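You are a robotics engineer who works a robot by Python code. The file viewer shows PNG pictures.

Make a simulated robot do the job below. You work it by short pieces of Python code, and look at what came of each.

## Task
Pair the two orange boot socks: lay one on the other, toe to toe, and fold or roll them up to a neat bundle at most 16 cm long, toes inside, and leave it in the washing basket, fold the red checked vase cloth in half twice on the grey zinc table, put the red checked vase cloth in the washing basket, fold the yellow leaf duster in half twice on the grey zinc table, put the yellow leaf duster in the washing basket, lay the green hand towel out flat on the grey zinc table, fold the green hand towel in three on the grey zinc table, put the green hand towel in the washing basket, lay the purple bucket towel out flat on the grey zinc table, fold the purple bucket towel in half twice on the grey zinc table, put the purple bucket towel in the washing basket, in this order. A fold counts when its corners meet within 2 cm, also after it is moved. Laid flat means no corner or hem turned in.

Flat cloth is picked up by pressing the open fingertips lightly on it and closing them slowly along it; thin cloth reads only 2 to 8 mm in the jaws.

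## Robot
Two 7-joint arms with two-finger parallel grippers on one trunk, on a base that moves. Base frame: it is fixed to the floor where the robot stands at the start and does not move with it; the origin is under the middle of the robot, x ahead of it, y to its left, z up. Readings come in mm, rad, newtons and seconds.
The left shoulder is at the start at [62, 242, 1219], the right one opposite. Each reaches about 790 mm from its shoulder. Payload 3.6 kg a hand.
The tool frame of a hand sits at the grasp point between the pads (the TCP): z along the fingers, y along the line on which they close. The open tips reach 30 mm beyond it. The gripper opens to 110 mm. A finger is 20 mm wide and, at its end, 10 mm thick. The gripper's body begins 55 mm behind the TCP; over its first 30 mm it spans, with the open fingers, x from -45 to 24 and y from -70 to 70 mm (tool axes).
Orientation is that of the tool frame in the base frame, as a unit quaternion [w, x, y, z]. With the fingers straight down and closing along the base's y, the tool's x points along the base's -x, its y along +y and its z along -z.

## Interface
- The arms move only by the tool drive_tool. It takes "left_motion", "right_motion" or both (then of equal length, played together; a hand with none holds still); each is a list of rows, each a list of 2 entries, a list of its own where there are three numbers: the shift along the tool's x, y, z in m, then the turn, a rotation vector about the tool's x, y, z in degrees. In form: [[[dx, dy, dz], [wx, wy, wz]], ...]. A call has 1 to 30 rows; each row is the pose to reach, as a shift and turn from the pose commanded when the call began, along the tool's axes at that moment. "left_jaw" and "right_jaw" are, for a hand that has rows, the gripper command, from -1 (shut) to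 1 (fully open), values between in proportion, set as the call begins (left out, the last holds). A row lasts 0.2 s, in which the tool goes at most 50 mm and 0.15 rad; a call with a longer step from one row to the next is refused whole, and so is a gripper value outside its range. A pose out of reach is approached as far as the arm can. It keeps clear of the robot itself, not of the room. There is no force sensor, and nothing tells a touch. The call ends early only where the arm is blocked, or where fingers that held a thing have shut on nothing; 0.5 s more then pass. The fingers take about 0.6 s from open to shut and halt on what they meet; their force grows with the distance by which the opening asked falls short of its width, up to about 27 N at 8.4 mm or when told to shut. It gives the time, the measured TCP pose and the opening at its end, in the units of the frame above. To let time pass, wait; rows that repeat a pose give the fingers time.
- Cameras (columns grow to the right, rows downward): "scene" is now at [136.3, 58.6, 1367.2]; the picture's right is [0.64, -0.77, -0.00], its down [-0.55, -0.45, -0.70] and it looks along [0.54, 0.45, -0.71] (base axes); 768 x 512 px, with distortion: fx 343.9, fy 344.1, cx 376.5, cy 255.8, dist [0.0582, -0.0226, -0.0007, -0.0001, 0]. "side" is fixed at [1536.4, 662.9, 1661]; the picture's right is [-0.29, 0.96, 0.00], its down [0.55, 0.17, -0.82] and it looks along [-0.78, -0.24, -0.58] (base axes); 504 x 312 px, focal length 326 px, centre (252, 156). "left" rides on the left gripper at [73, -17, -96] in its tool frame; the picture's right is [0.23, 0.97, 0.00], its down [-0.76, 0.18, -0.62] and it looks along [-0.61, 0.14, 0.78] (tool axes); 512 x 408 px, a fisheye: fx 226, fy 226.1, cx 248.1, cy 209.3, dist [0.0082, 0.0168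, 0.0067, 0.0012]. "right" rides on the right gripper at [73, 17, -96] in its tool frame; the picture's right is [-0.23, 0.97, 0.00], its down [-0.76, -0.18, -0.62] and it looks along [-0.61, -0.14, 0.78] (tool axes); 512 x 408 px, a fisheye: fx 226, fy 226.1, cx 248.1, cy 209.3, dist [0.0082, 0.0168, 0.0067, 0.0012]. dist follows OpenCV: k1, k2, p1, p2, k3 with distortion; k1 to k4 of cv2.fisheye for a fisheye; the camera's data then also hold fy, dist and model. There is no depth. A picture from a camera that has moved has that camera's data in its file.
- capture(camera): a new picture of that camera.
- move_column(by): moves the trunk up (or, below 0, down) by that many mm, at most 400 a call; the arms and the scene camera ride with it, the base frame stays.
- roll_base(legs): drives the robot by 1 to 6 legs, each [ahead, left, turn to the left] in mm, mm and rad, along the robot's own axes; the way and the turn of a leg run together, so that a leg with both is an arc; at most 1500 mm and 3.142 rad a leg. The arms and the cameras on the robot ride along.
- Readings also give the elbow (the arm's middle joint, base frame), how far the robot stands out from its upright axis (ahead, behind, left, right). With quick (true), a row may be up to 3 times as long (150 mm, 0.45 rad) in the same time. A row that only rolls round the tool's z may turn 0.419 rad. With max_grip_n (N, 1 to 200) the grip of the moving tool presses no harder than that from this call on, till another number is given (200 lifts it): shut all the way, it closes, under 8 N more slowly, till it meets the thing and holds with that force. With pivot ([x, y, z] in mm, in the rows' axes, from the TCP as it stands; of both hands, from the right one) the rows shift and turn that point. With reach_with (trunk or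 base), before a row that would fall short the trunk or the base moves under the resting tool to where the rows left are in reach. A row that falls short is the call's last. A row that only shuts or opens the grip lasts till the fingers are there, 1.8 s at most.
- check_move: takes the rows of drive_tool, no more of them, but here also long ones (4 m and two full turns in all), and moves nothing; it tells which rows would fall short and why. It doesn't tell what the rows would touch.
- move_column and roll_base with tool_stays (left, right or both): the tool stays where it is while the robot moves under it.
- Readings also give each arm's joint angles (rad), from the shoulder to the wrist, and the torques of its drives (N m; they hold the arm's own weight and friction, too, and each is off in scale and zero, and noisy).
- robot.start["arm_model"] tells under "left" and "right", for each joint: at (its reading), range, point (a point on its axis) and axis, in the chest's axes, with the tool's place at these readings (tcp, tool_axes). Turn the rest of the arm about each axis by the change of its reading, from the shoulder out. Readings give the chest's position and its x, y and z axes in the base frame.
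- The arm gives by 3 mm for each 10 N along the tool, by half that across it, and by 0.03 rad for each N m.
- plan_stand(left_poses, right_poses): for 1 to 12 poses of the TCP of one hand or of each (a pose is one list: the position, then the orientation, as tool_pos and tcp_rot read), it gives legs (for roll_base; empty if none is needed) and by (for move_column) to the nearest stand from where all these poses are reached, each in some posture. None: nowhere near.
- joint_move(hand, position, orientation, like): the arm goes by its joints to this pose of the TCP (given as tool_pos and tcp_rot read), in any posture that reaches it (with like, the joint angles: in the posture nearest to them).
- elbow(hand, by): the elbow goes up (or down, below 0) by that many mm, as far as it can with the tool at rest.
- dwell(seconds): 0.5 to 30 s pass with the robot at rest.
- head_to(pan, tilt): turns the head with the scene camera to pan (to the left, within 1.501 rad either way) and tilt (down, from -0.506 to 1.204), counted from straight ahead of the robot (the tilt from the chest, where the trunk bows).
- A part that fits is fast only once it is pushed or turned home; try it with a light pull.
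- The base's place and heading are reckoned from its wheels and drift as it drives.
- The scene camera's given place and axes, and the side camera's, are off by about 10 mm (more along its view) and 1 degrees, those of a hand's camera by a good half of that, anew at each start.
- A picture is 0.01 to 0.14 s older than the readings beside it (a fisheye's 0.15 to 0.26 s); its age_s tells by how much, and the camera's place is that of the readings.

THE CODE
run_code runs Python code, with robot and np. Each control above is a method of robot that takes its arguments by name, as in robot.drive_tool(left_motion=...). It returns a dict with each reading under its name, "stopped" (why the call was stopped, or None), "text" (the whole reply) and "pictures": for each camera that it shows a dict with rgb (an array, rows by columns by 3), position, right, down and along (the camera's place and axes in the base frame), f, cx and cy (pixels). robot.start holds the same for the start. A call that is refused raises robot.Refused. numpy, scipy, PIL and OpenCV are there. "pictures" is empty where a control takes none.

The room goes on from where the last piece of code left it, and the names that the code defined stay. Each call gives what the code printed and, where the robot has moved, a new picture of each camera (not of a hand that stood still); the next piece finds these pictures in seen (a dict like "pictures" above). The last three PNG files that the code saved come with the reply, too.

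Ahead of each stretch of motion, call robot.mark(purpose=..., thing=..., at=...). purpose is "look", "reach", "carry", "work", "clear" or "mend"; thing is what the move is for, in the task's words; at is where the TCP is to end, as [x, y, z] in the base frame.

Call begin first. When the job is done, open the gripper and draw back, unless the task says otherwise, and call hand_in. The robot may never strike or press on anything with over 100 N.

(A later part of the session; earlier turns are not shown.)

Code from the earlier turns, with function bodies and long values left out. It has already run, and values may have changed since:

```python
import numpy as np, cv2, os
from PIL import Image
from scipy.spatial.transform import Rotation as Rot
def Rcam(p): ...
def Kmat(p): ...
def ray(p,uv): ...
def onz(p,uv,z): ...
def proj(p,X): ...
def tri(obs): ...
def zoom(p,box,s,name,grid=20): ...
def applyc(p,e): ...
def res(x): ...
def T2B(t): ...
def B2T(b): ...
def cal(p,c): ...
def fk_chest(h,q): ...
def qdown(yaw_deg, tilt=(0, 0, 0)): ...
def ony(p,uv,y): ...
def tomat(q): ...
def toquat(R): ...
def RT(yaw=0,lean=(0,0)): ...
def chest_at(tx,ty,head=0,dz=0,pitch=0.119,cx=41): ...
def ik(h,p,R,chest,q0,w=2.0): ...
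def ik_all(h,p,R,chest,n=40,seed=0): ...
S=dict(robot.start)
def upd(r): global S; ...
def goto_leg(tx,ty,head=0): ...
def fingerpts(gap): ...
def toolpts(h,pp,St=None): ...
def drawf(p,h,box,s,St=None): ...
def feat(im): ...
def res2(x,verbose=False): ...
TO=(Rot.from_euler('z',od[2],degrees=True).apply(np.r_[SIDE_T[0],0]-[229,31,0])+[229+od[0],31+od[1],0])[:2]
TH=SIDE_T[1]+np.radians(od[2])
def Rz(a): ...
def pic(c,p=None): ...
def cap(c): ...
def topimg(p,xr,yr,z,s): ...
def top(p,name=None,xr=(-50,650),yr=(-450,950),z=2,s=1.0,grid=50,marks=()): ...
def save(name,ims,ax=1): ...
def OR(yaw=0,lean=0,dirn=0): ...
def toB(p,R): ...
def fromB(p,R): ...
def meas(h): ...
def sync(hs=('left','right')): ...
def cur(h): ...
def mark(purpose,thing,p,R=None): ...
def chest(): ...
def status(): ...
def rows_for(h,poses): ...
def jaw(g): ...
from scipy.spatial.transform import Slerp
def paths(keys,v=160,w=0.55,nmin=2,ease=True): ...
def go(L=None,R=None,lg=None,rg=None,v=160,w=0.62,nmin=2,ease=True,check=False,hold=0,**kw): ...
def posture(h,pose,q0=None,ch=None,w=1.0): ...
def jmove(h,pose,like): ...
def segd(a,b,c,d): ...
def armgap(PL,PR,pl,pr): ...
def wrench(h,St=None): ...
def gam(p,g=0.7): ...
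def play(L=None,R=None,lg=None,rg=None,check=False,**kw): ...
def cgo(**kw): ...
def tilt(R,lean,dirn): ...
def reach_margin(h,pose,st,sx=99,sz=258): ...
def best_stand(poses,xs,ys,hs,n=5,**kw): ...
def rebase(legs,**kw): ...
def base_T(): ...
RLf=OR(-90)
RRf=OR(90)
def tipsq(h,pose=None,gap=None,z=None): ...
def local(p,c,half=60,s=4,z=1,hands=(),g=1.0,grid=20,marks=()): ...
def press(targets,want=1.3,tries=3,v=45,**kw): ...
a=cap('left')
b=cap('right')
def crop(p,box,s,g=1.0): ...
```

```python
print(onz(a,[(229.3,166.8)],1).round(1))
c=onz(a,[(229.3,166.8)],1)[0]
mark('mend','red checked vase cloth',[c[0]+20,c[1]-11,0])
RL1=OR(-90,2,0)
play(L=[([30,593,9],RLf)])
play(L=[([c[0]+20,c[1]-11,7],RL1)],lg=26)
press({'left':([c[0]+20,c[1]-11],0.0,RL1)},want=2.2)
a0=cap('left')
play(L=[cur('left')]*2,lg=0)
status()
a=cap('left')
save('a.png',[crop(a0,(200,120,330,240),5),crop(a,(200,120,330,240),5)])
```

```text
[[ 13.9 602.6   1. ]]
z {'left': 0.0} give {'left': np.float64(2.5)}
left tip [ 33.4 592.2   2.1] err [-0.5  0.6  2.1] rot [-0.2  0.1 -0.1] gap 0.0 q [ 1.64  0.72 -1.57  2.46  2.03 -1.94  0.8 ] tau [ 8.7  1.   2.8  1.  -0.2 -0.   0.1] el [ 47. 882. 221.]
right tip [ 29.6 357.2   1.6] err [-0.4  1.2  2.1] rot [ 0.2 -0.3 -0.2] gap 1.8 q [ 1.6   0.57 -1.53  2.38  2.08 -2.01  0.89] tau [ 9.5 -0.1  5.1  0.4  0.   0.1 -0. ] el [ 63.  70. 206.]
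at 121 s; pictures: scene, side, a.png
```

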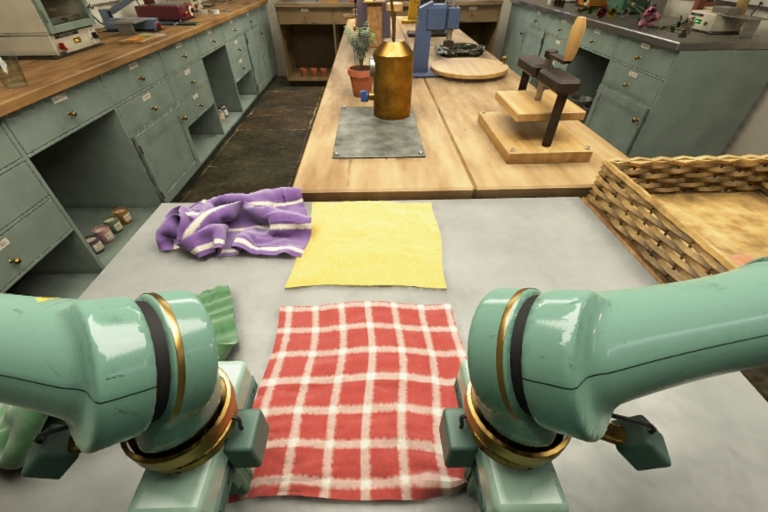

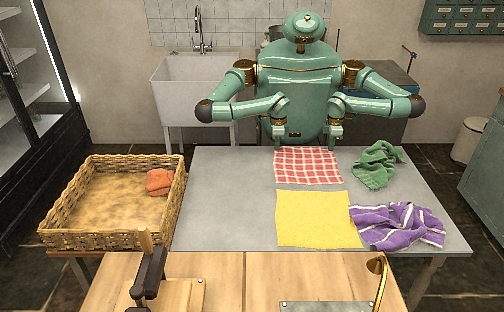

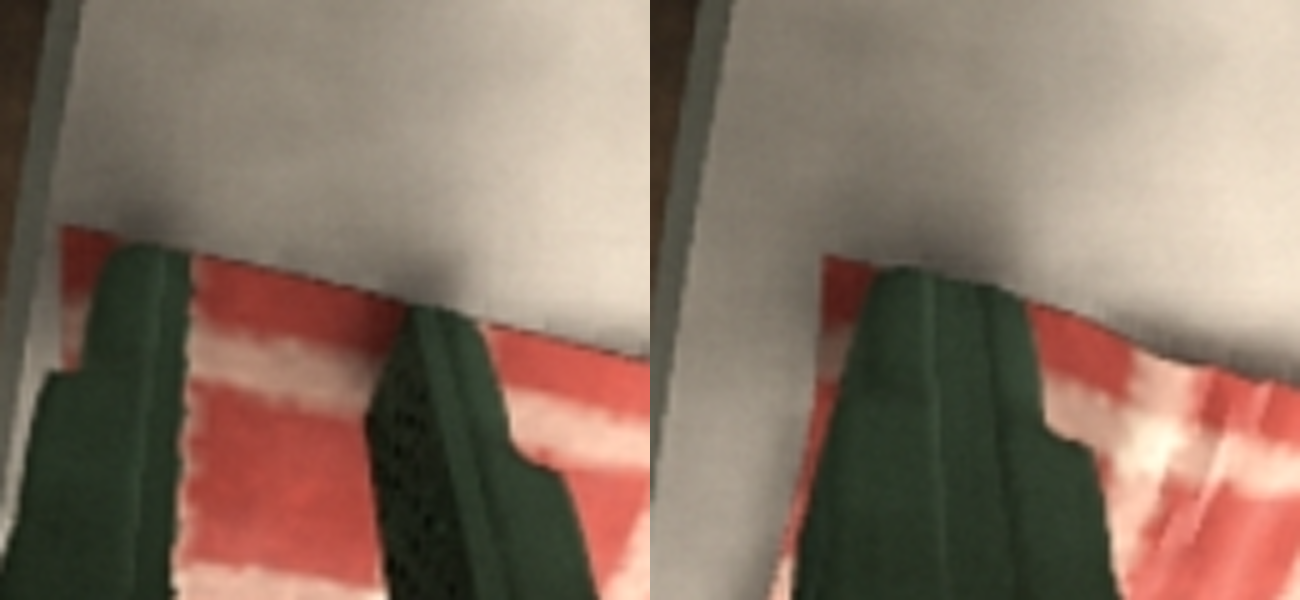

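```python
play(L=[([34,592,14],OR(-90,1,0))],lg=0)
a=cap('left')
save('a.png',[local(a,(50,590),hands=['left'])])
```

```text
at 122 s; pictures: scene, left, side, a.png
```

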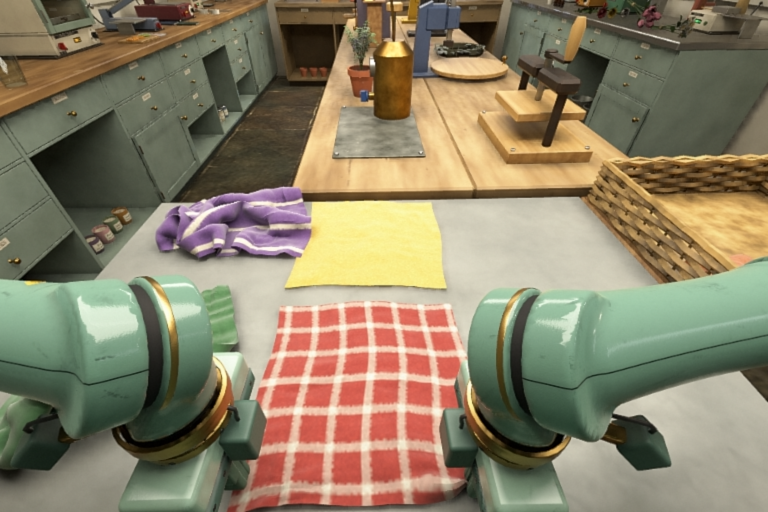

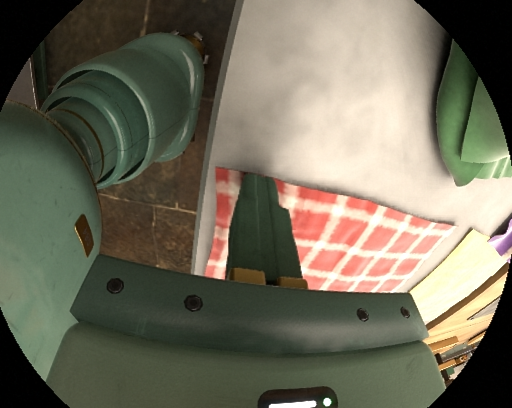

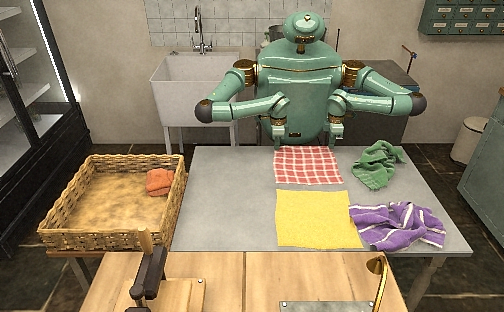

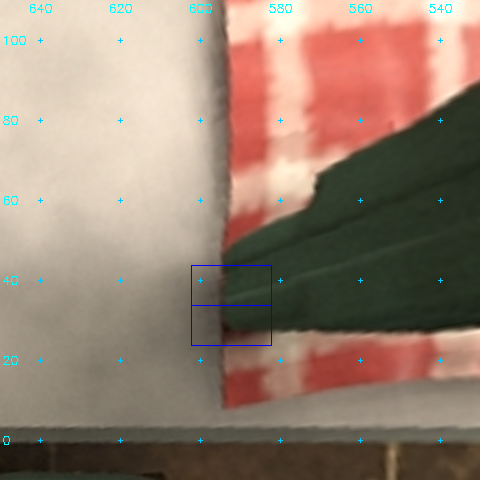

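```python
save('a.png',[crop(a,(190,120,400,260),6)])
save('b.png',[crop(cap('scene'),(190,400,500,512),4)])
print(S['left_finger_gap'])
```

```text
0.0
at 122 s; pictures: a.png, b.png
```

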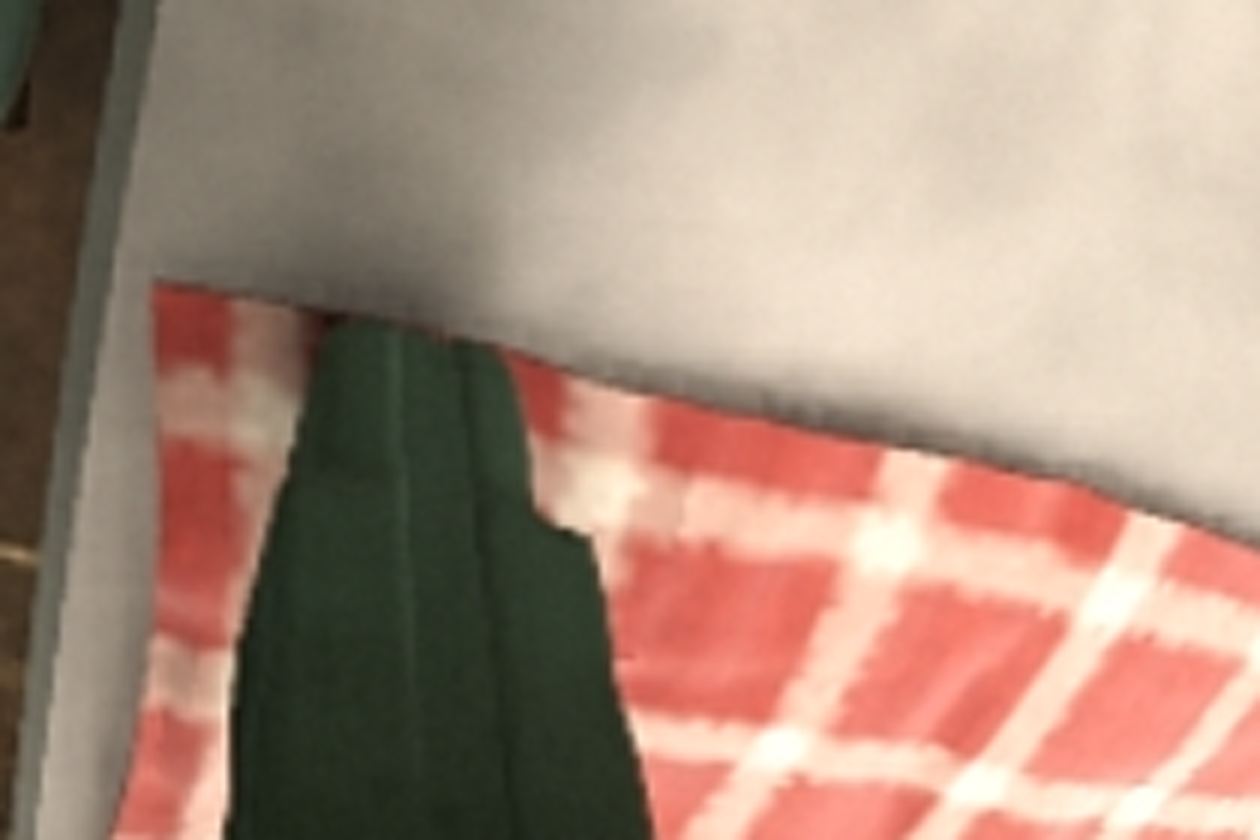

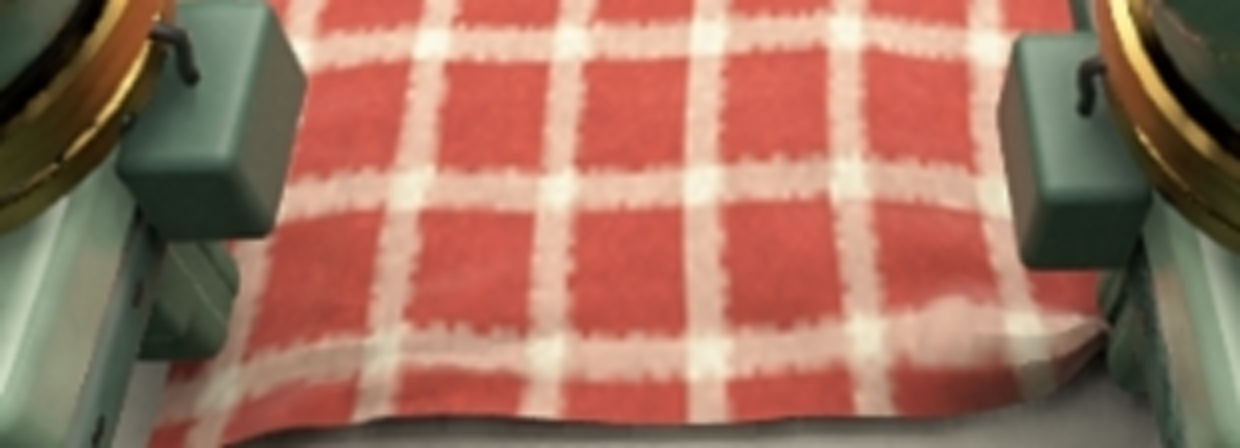

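```python
RL1=OR(-90,0.6,0)
play(L=[([30,591,15],RL1)],lg=34)
a0=cap('left')
press({'left':([29,591],0.0,RL1)},want=2.2)
a1=cap('left')
t0=S['t']; play(L=[cur('left')],lg=0,max_grip_n=7); print(S['t']-t0)
status()
a=cap('left')
save('a.png',[crop(p,(190,120,330,240),3) for p in(a0,a1,a)])
```

```text
z {'left': 0.0} give {'left': np.float64(2.0)}
2.0999999999999943
left tip [ 28.9 591.3   2. ] err [-0.1  0.3  2. ] rot [-0.3 -0.3  0.1] gap 2.6 q [ 1.65  0.72 -1.58  2.46  2.04 -1.93  0.8 ] tau [8.6 0.1 2.2 2.3 0.1 0.3 0.1] el [ 48. 881. 222.]
right tip [ 29.7 357.2   1.6] err [-0.3  1.2  2.1] rot [ 0.2 -0.3 -0.2] gap 1.8 q [ 1.6   0.57 -1.53  2.38  2.08 -2.01  0.89] tau [ 9.8 -0.2  4.7  0.4  0.   0.1 -0. ] el [ 63.  70. 206.]
at 126 s; pictures: scene, left, side, a.png
```

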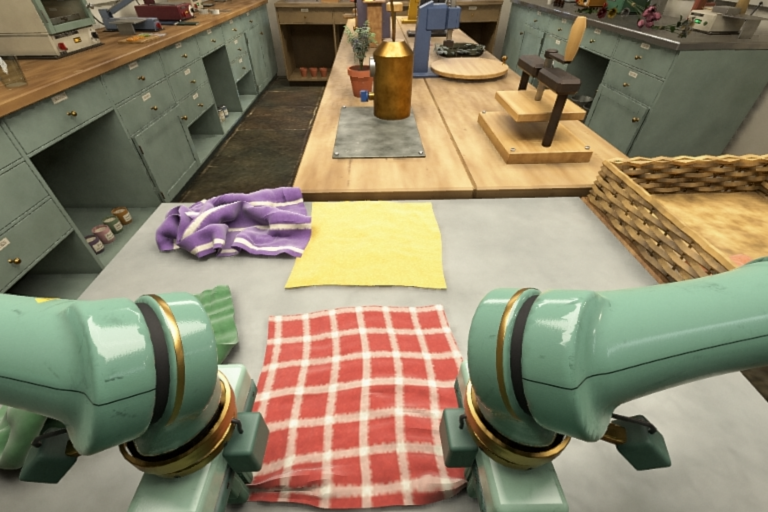

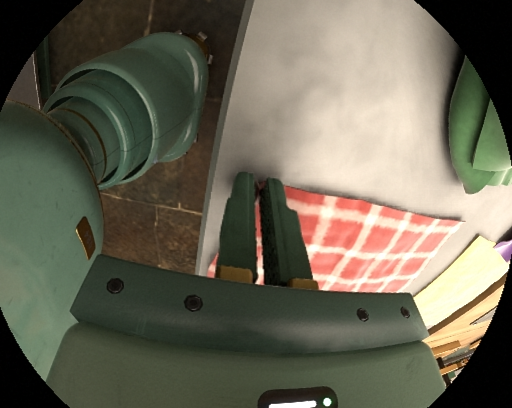

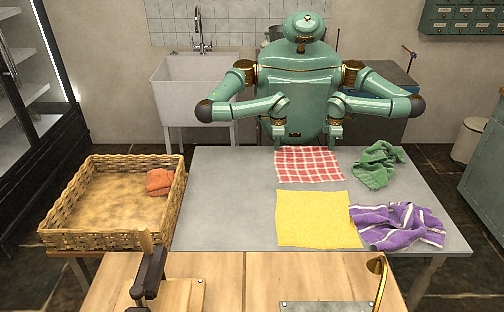

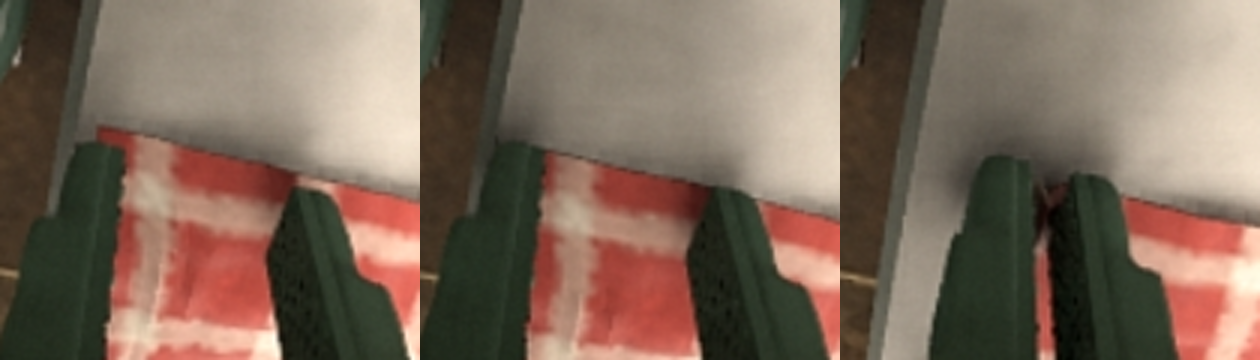

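```python
sc=cap('scene'); FL=onz(sc,[(268.5,317.5)],1)[0]; FR=onz(sc,[(442.5,305.5)],1)[0]; print(FL,FR)
u=(FL-FR)/np.linalg.norm(FL-FR); n=np.array([u[1],-u[0],0]); print(u,n)
yawf=np.degrees(np.arctan2(n[1],n[0]))
EL=FL-n*40-u*11; ER=FR-n*27+u*11
print(EL,ER,np.linalg.norm(EL-ER),np.linalg.norm(cur('left')[0]-cur('right')[0]))
def arc(p0,p1,R0,R1,H,zend,fr=(0.08,0.3,0.5,0.72),hs=(0.33,0.8,1.0,0.8)):
    sl=Slerp([0,1],Rot.from_matrix([R0,R1])); o=[]
    for f,h in zip(fr,hs):
        p=p0+(p1-p0)*f; p[2]=H*h; o.append((p,sl(f).as_matrix()))
    o.append((np.r_[p1[:2],zend],R1)); return o
REL=OR(-90+yawf,28,180+yawf); RER=OR(90+yawf,28,180+yawf)
mark('work','red checked vase cloth',np.r_[EL[:2],10],REL)
L=arc(cur('left')[0],EL,cur('left')[1],REL,88,24); R=arc(cur('right')[0],ER,cur('right')[1],RER,92,24)
cgo(L=L,R=R,v=110)
status()
save('a.png',[local(cap('left'),EL+[10,-10,0],hands=['left'],half=70,s=3.5),local(cap('right'),ER+[10,10,0],hands=['right'],half=70,s=3.5)])
```

```text
[242.32862275 611.22340544   1.        ] [259.84466279 349.92437367   1.        ]
[-0.06688435  0.99776073 -0.        ] [0.99776073 0.06688435 0.        ]
[203.15392127 597.5726632    1.        ] [232.16939506 359.09386419   1.        ] 240.23745606395804 235.0026595594187
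left tip [203.6 597.6  24. ] err [0.4 0.1 0. ] rot [-0.2 -0.3 -0.1] gap 2.6 q [ 1.71  0.43 -1.58  1.25  2.73 -2.28  0.19] tau [15.2  0.6  4.1  1.1  0.2  0.1  0. ] el [ 91. 799. 237.]
right tip [231.9 360.1  24.4] err [-0.3  1.   0.4] rot [ 0.1 -0.2  0. ] gap 1.8 q [ 1.7   0.15 -1.53  0.9   2.76 -2.46  0.1 ] tau [18.1  0.1  5.8  0.1  0.1  0.   0. ] el [102. 194. 232.]
Traceback (most recent call last):
  File "code53", line 17, in <module>
    save('a.png',[local(cap('left'),EL+[10,-10,0],hands=['left'],half=70,s=3.5),local(cap('right'),ER+[10,10,0],hands=['right'],half=70,s=3.5)])
    ~~~~^^^^^^^^^^^^^^^^^^^^^^^^^^^^^^^^^^^^^^^^^^^^^^^^^^^^^^^^^^^^^^^^^^^^^^^^^^^^^^^^^^^^^^^^^^^^^^^^^^^^^^^^^^^^^^^^^^^^^^^^^^^^^^^^^^^^^^^^
  File "code15", line 31, in save
    def save(name,ims,ax=1): Image.fromarray(np.concatenate(ims,ax)).save(name)
                                             ~~~~~~~~~~~~~~^^^^^^^^
ValueError: all the input array dimensions except for the concatenation axis must match exactly, but along dimension 0, the array at index 0 has size 491 and the array at index 1 has size 490
at 129 s; pictures: scene, right, left, side
```

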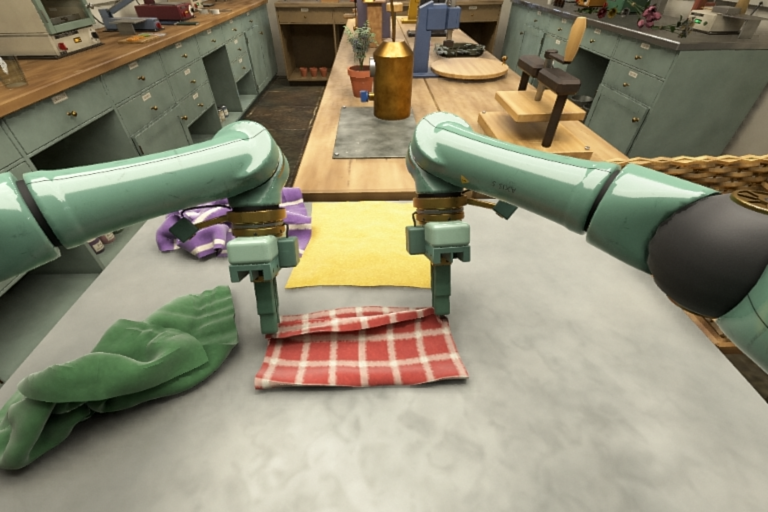

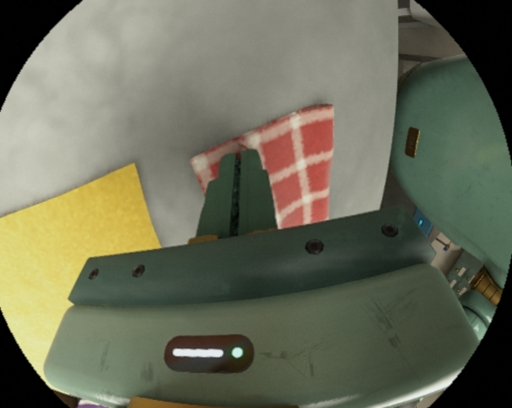

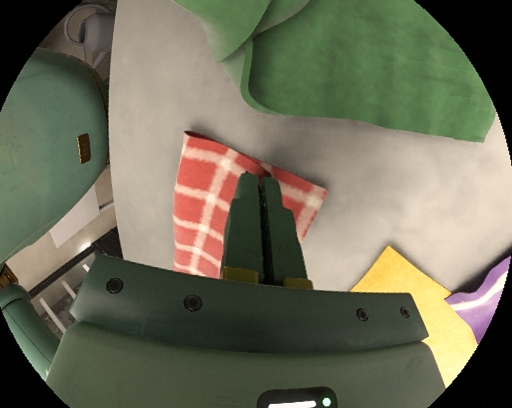

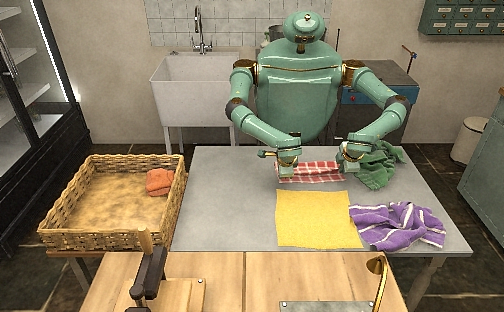

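```python
def save(name,ims,ax=1):
    k=1-ax; m=max(i.shape[k] for i in ims); o=[]
    for i in ims:
        pad=[(0,0)]*3; pad[k]=(0,m-i.shape[k]); o.append(np.pad(i,pad))
    Image.fromarray(np.concatenate(o,ax)).save(name)
a=cap('left'); b=cap('right')
save('a.png',[local(a,(190,590),hands=['left'],half=90,s=3.5),local(b,(205,360),hands=['right'],half=90,s=3.5)])
save('b.png',[crop(cap('scene'),(240,280,480,400),5)])
save('c.png',[crop(a,(170,120,340,240),4),crop(b,(175,90,345,210),4)])
```

```text
at 129 s; pictures: a.png, b.png, c.png
```

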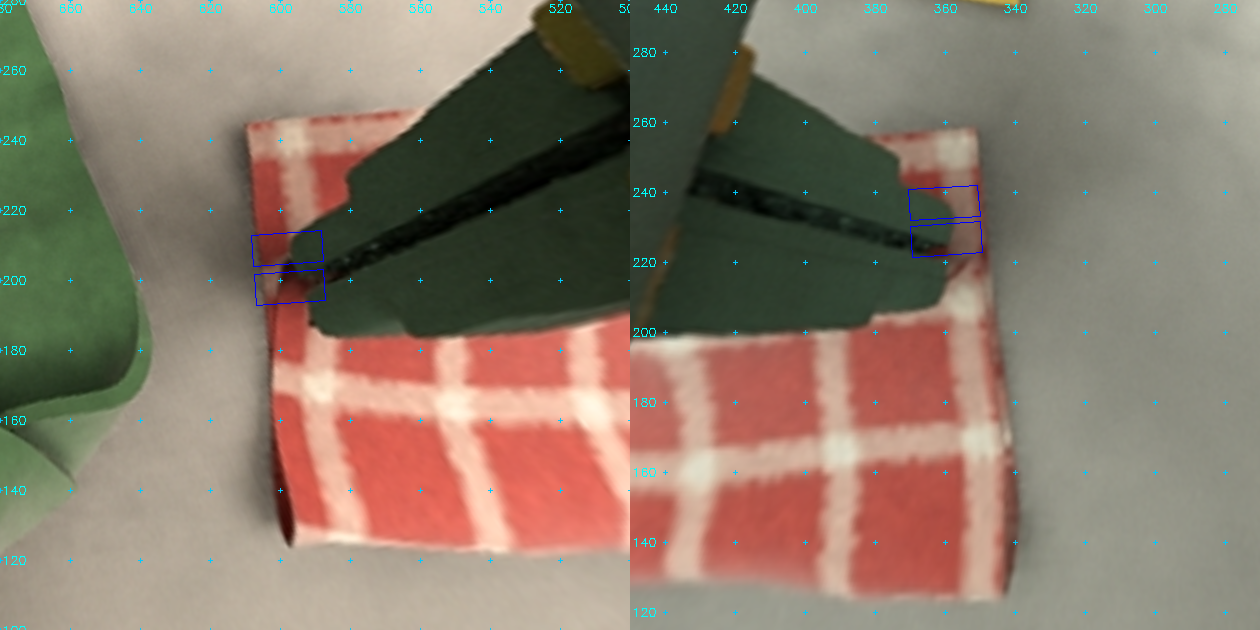

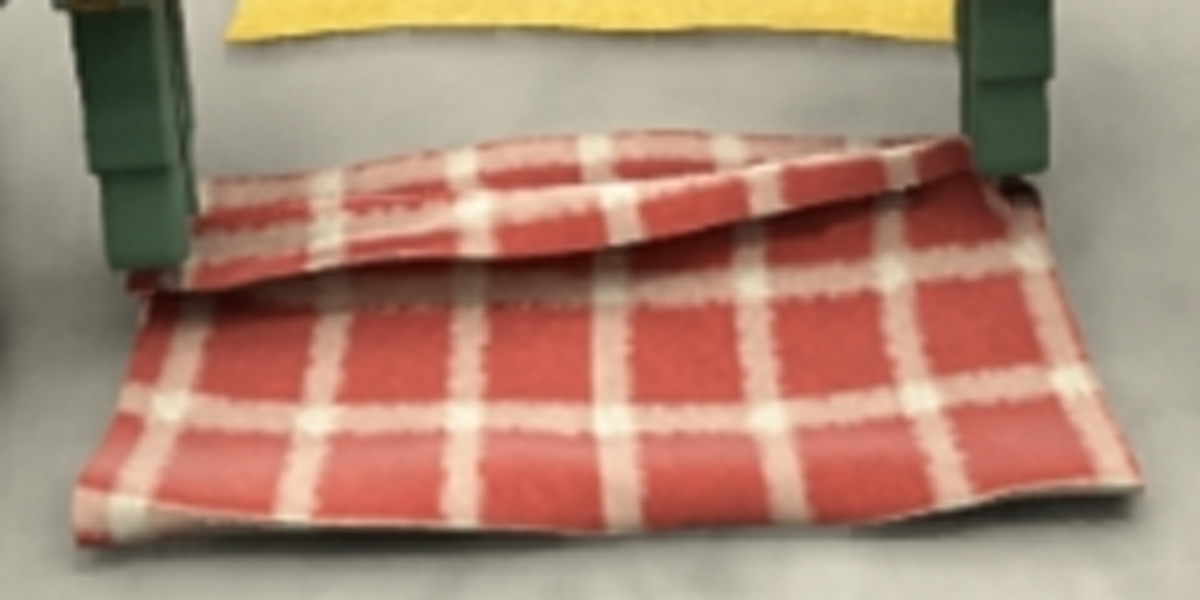

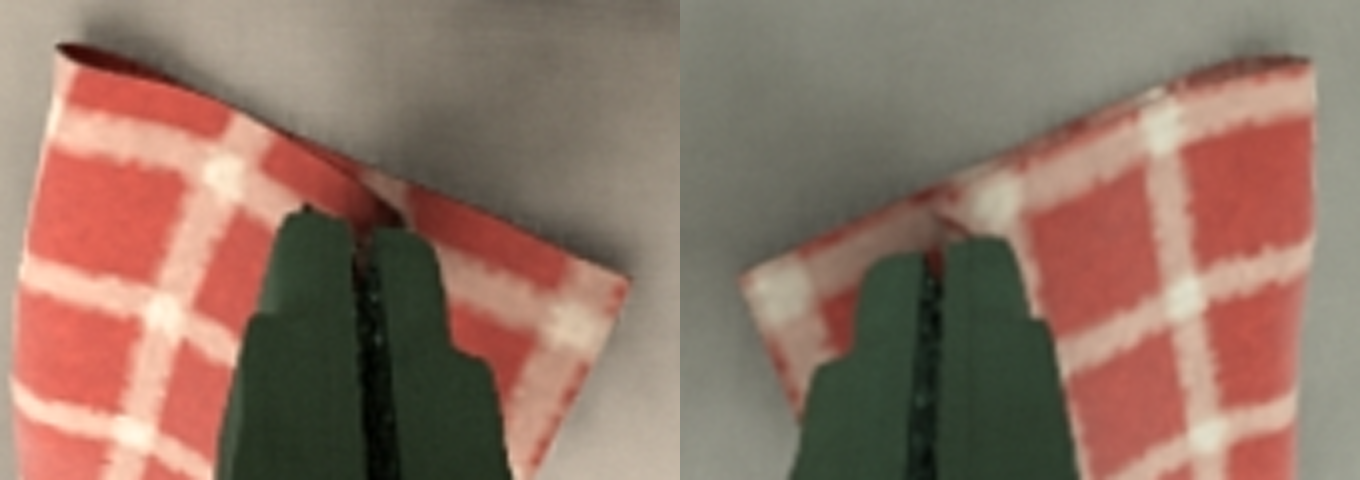

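```python
cgo(L=[([208,598,10],REL)],R=[([227,360,10],RER)],v=50)
play(L=[([209,598,13],REL)],R=[([228,360,13],RER)],lg=16,rg=16)
mark('clear','red checked vase cloth',[250,600,75])
cgo(L=[([228,599,24],REL),([252,600,48],OR(-90+yawf,20,180)),([245,600,85],OR(-90+yawf,8,180))],R=[([243,361,24],RER),([262,361,48],OR(90+yawf,18,180)),([250,362,85],OR(90+yawf,8,180))],v=[70,100,130])
status()
a=cap('left'); b=cap('right')
save('a.png',[local(a,(190,570),half=90,s=3.5),local(b,(205,380),half=90,s=3.5)])
save('b.png',[crop(cap('scene'),(240,280,480,400),5)])
```

```text
left tip [245.1 600.2  85.5] err [0.1 0.2 0.5] rot [-0.1 -0.2 -0. ] gap 15.6 q [ 1.81  0.49 -1.46  1.43  2.47 -2.21  0.25] tau [14.9  1.1  4.5  1.2  0.   0.2  0.1] el [ 85. 817. 269.]
right tip [249.6 362.2  85.5] err [-0.4  0.2  0.5] rot [-0.1 -0.3 -0. ] gap 15.9 q [ 1.76  0.31 -1.39  1.31  2.45 -2.29  0.2 ] tau [16.3  0.2  7.2  0.2 -0.2  0.1  0. ] el [ 95. 144. 258.]
at 133 s; pictures: scene, right, left, side, a.png, b.png
```

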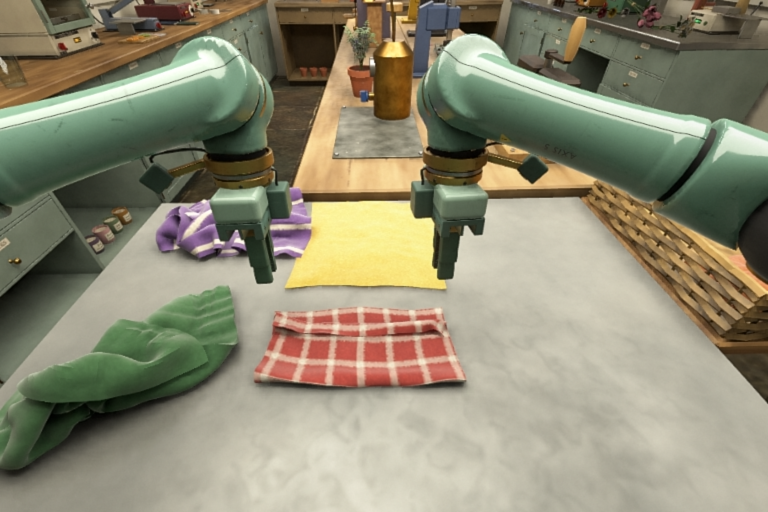

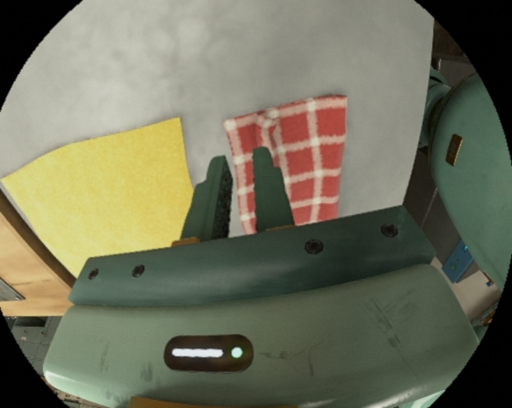

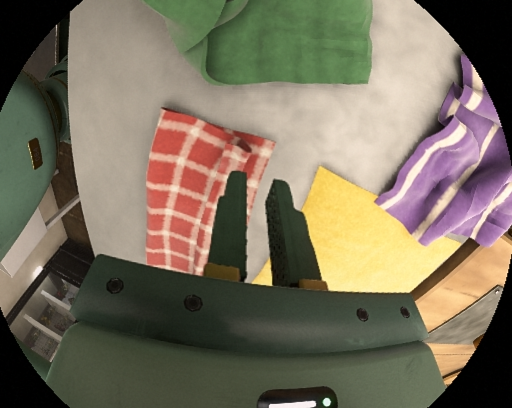

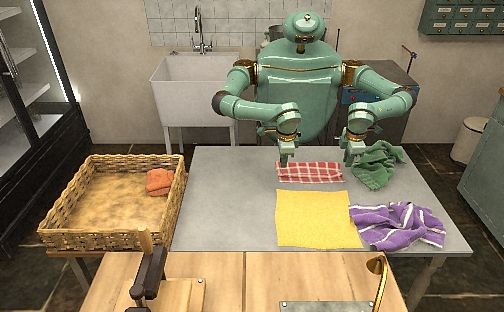

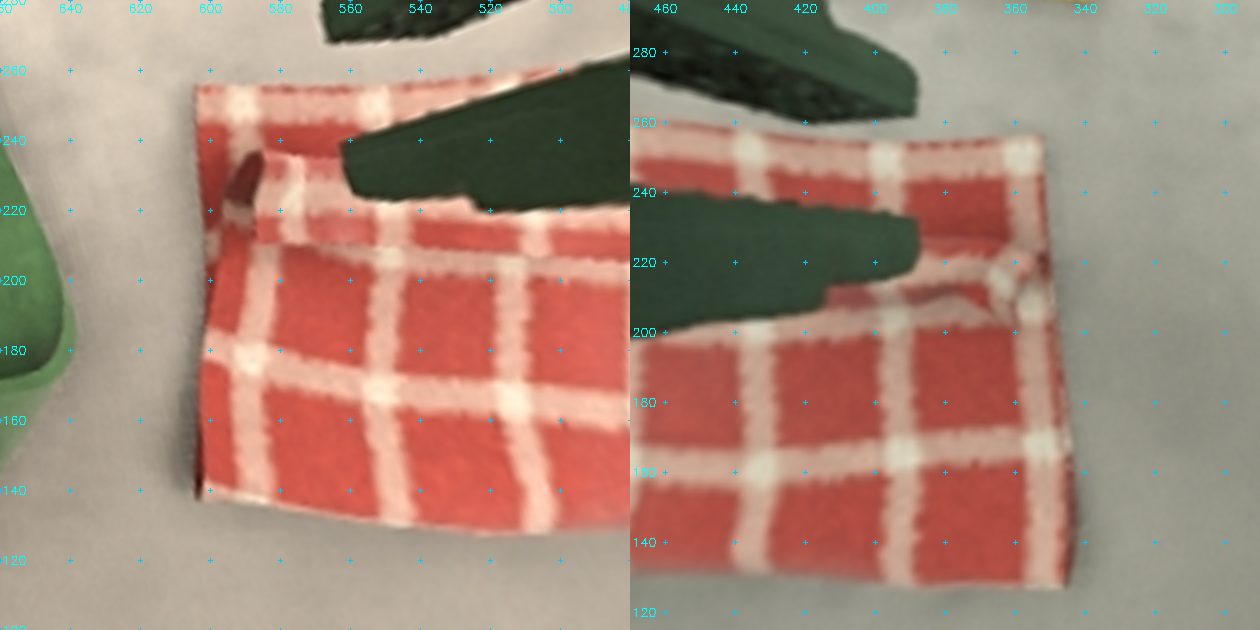

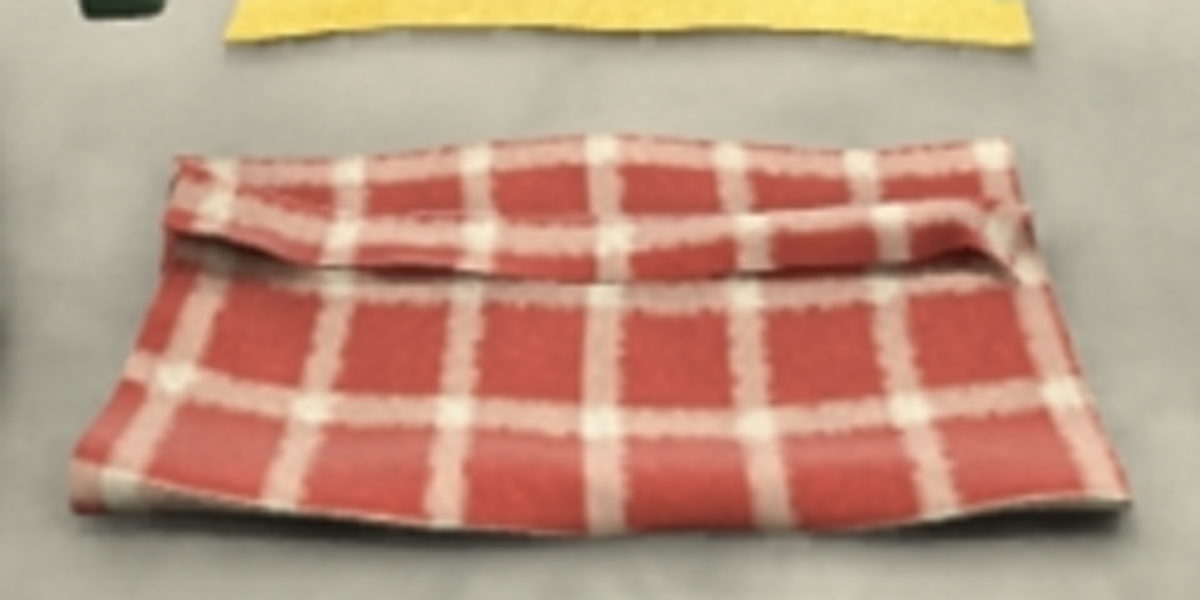

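```python
WL=OR(-90,2.5,0); WR=OR(90,2.5,0)
mark('mend','red checked vase cloth',[196,588,2],WL)
cgo(L=[([200,589,40],WL),([195,588,20],WL)],R=[([193,364,40],WR),([188,364,20],WR)],lg=0,rg=0,v=[130,80],max_grip_n=200)
press({'left':([195,588],1.8,WL),'right':([188,364],1.0,WR)},want=1.3)
a=cap('left'); b=cap('right')
save('c.png',[crop(a,(170,120,340,240),4),crop(b,(175,90,345,210),4)])
```

```text
z {'left': 1.8, 'right': 1.0} give {'left': np.float64(2.0), 'right': np.float64(2.5)}
at 135 s; pictures: scene, right, left, side, c.png
```

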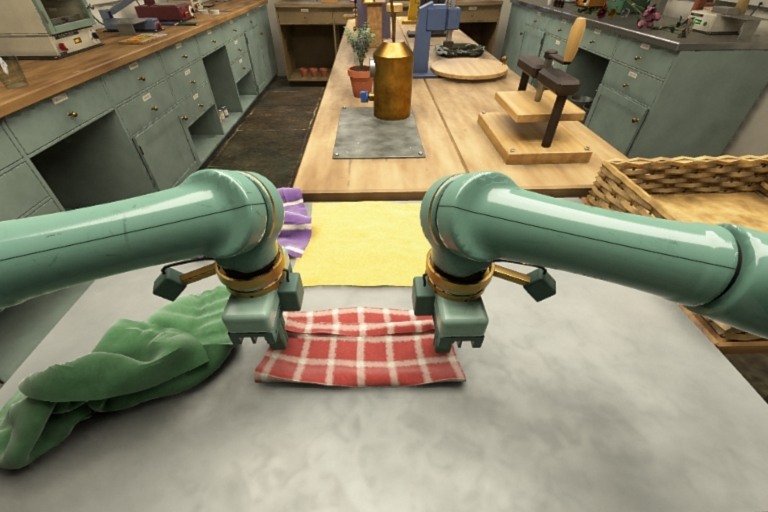

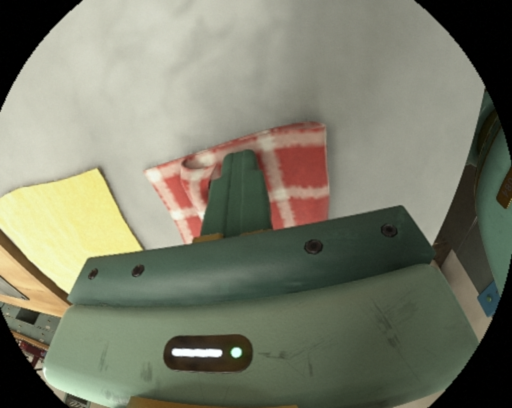

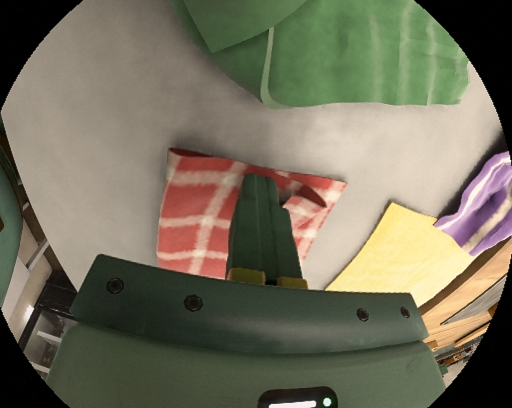

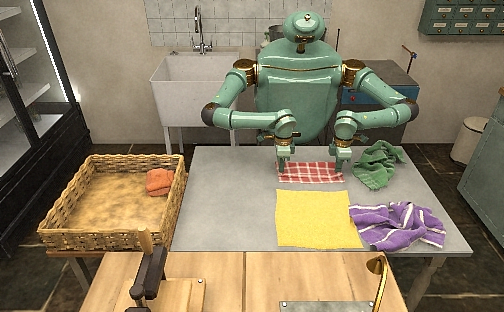

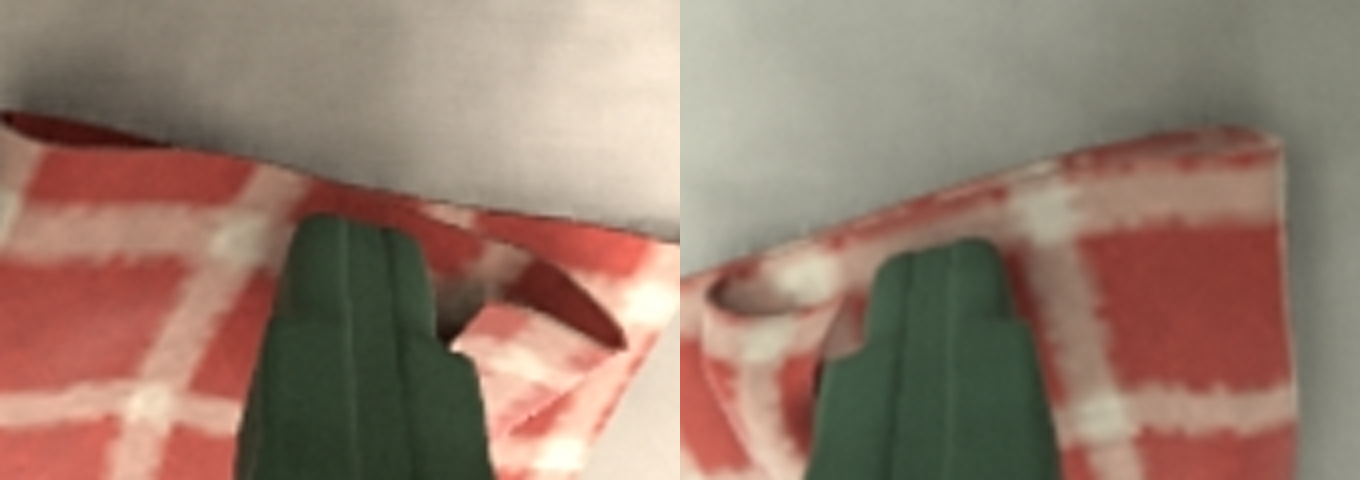

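```python
pl=cur('left')[0]; pr=cur('right')[0]
play(L=[(pl+[0,0,1.0],WL)],R=[(pr+[0,0,1.3],WR)],lg=36,rg=36,max_grip_n=7)
a0=cap('left'); b0=cap('right')
play(L=[(pl+[0,0,1.7],WL)],R=[(pr+[0,0,2.0],WR)],lg=70,rg=66,max_grip_n=7)
a=cap('left'); b=cap('right'); status()
save('c.png',[np.hstack([crop(a0,(130,120,400,250),2.5),crop(b0,(110,90,380,220),2.5)]),np.hstack([crop(a,(130,120,400,250),2.5),crop(b,(110,90,380,220),2.5)])],0)
save('b.png',[crop(cap('scene'),(240,290,480,420),5)])
```

```text
left tip [194.7 587.7   5.3] err [-0.3 -0.3  1.8] rot [ 0.1  0.3 -0.1] gap 69.7 q [ 1.6   0.61 -1.45  1.85  2.05 -1.98  0.32] tau [12.2  0.5  3.6  1.3 -0.  -0.   0. ] el [ 66. 850. 213.]
right tip [187.7 364.2   5.2] err [-0.3  0.2  2.2] rot [-0.   0.   0.1] gap 65.8 q [ 1.56  0.48 -1.4   1.81  2.04 -2.06  0.42] tau [13.  -0.1  6.5  0.4 -0.2  0.   0. ] el [ 73.  96. 198.]
at 137 s; pictures: scene, right, left, side, c.png, b.png
```

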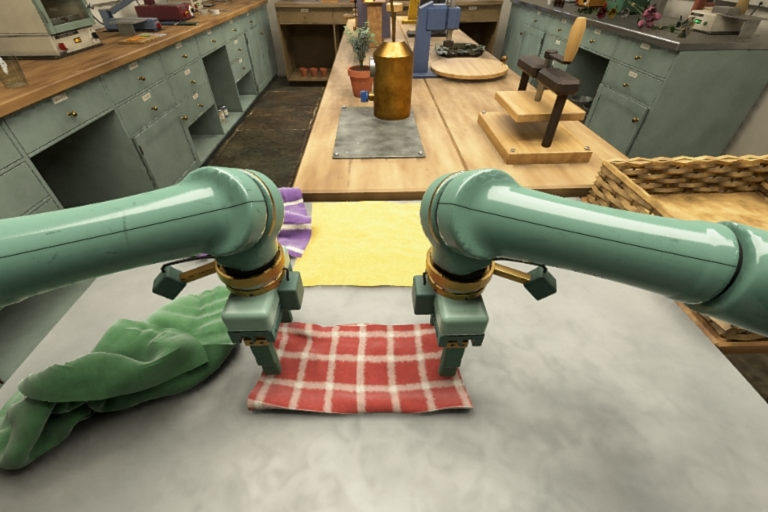

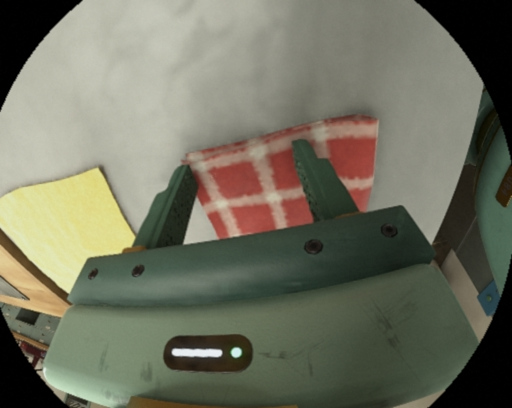

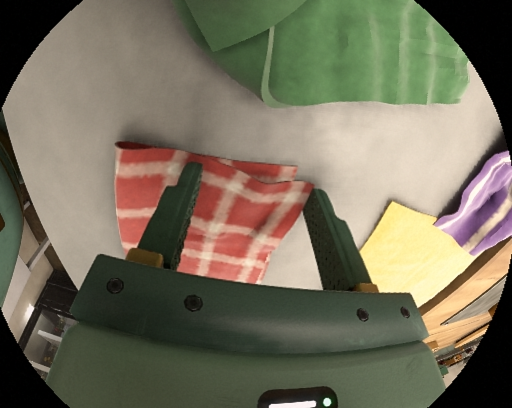

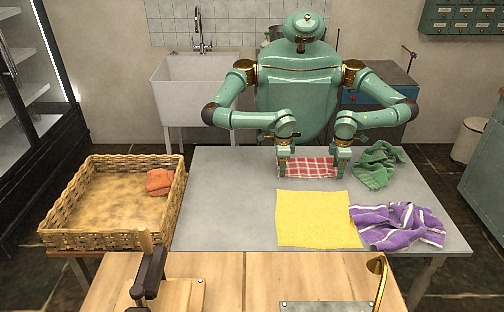

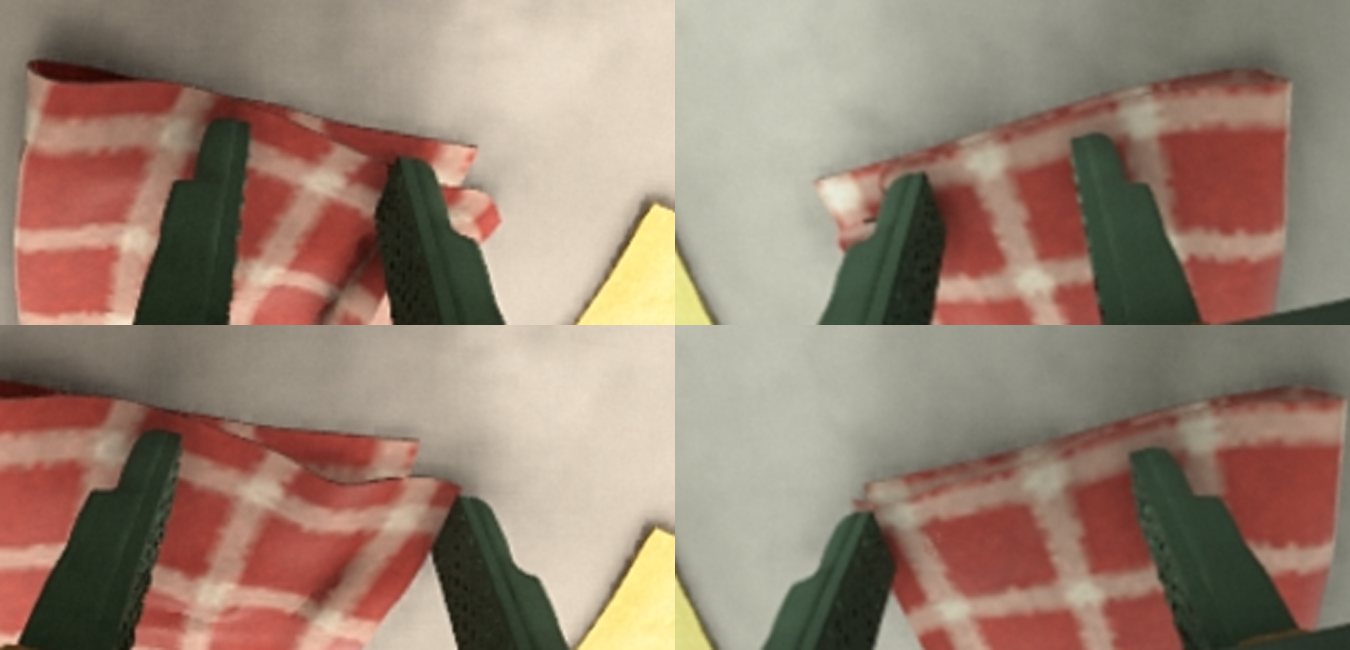

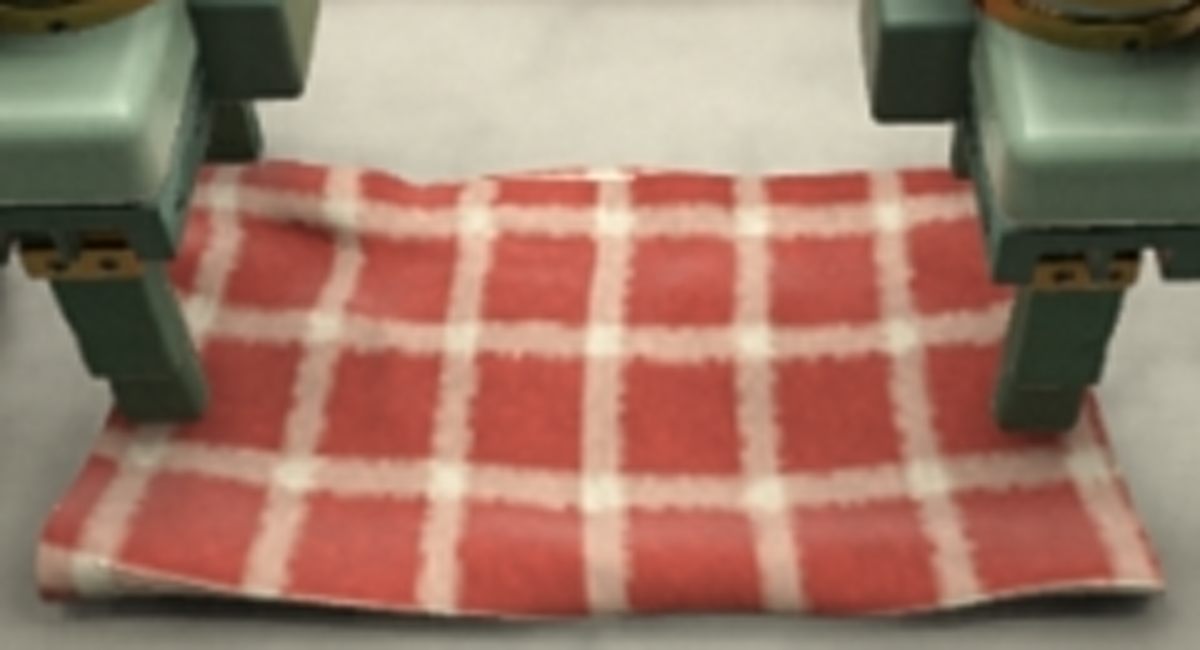

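```python
FAR=OR(-180,8,180); NEAR=OR(0,14,0)
mark('reach','red checked vase cloth',[210,578,2],FAR)
play(L=[(pl+[0,0,22],WL)],R=[(pr+[0,0,22],WR)])
cgo(L=[([205,584,60],OR(-115,2,180)),([222,580,60],OR(-160,6,180)),([214,578,28],FAR)],R=[([160,400,65],OR(65,4,0)),([112,520,65],OR(20,11,0)),([112,580,30],NEAR)],lg=38,rg=38,v=[200,200,150],w=0.7)
status()
a=cap('left'); b=cap('right')
save('a.png',[local(a,(200,570),hands=['left'],half=70,s=4,z=2),local(b,(130,570),hands=['right'],half=70,s=4,z=2)])
```

```text
left tip [213.7 578.6  28.3] err [-0.3  0.6  0.3] rot [-0.2 -0.2  0.1] gap 39.5 q [ 1.46  0.44 -1.14  1.58  2.35 -2.46 -1.11] tau [14.8  0.2  3.9  2.6  0.2  0.   0.2] el [ 77. 806. 177.]
right tip [110.9 580.4  30.6] err [-1.1  0.4  0.6] rot [-0.2 -0.1  0.1] gap 39.5 q [ 1.96 -0.19 -1.76  1.64  2.   -1.68  2.34] tau [11.7  1.9  7.7 -1.5 -0.4 -0.  -0. ] el [ 89. 299. 305.]
at 141 s; pictures: scene, right, left, side, a.png
```

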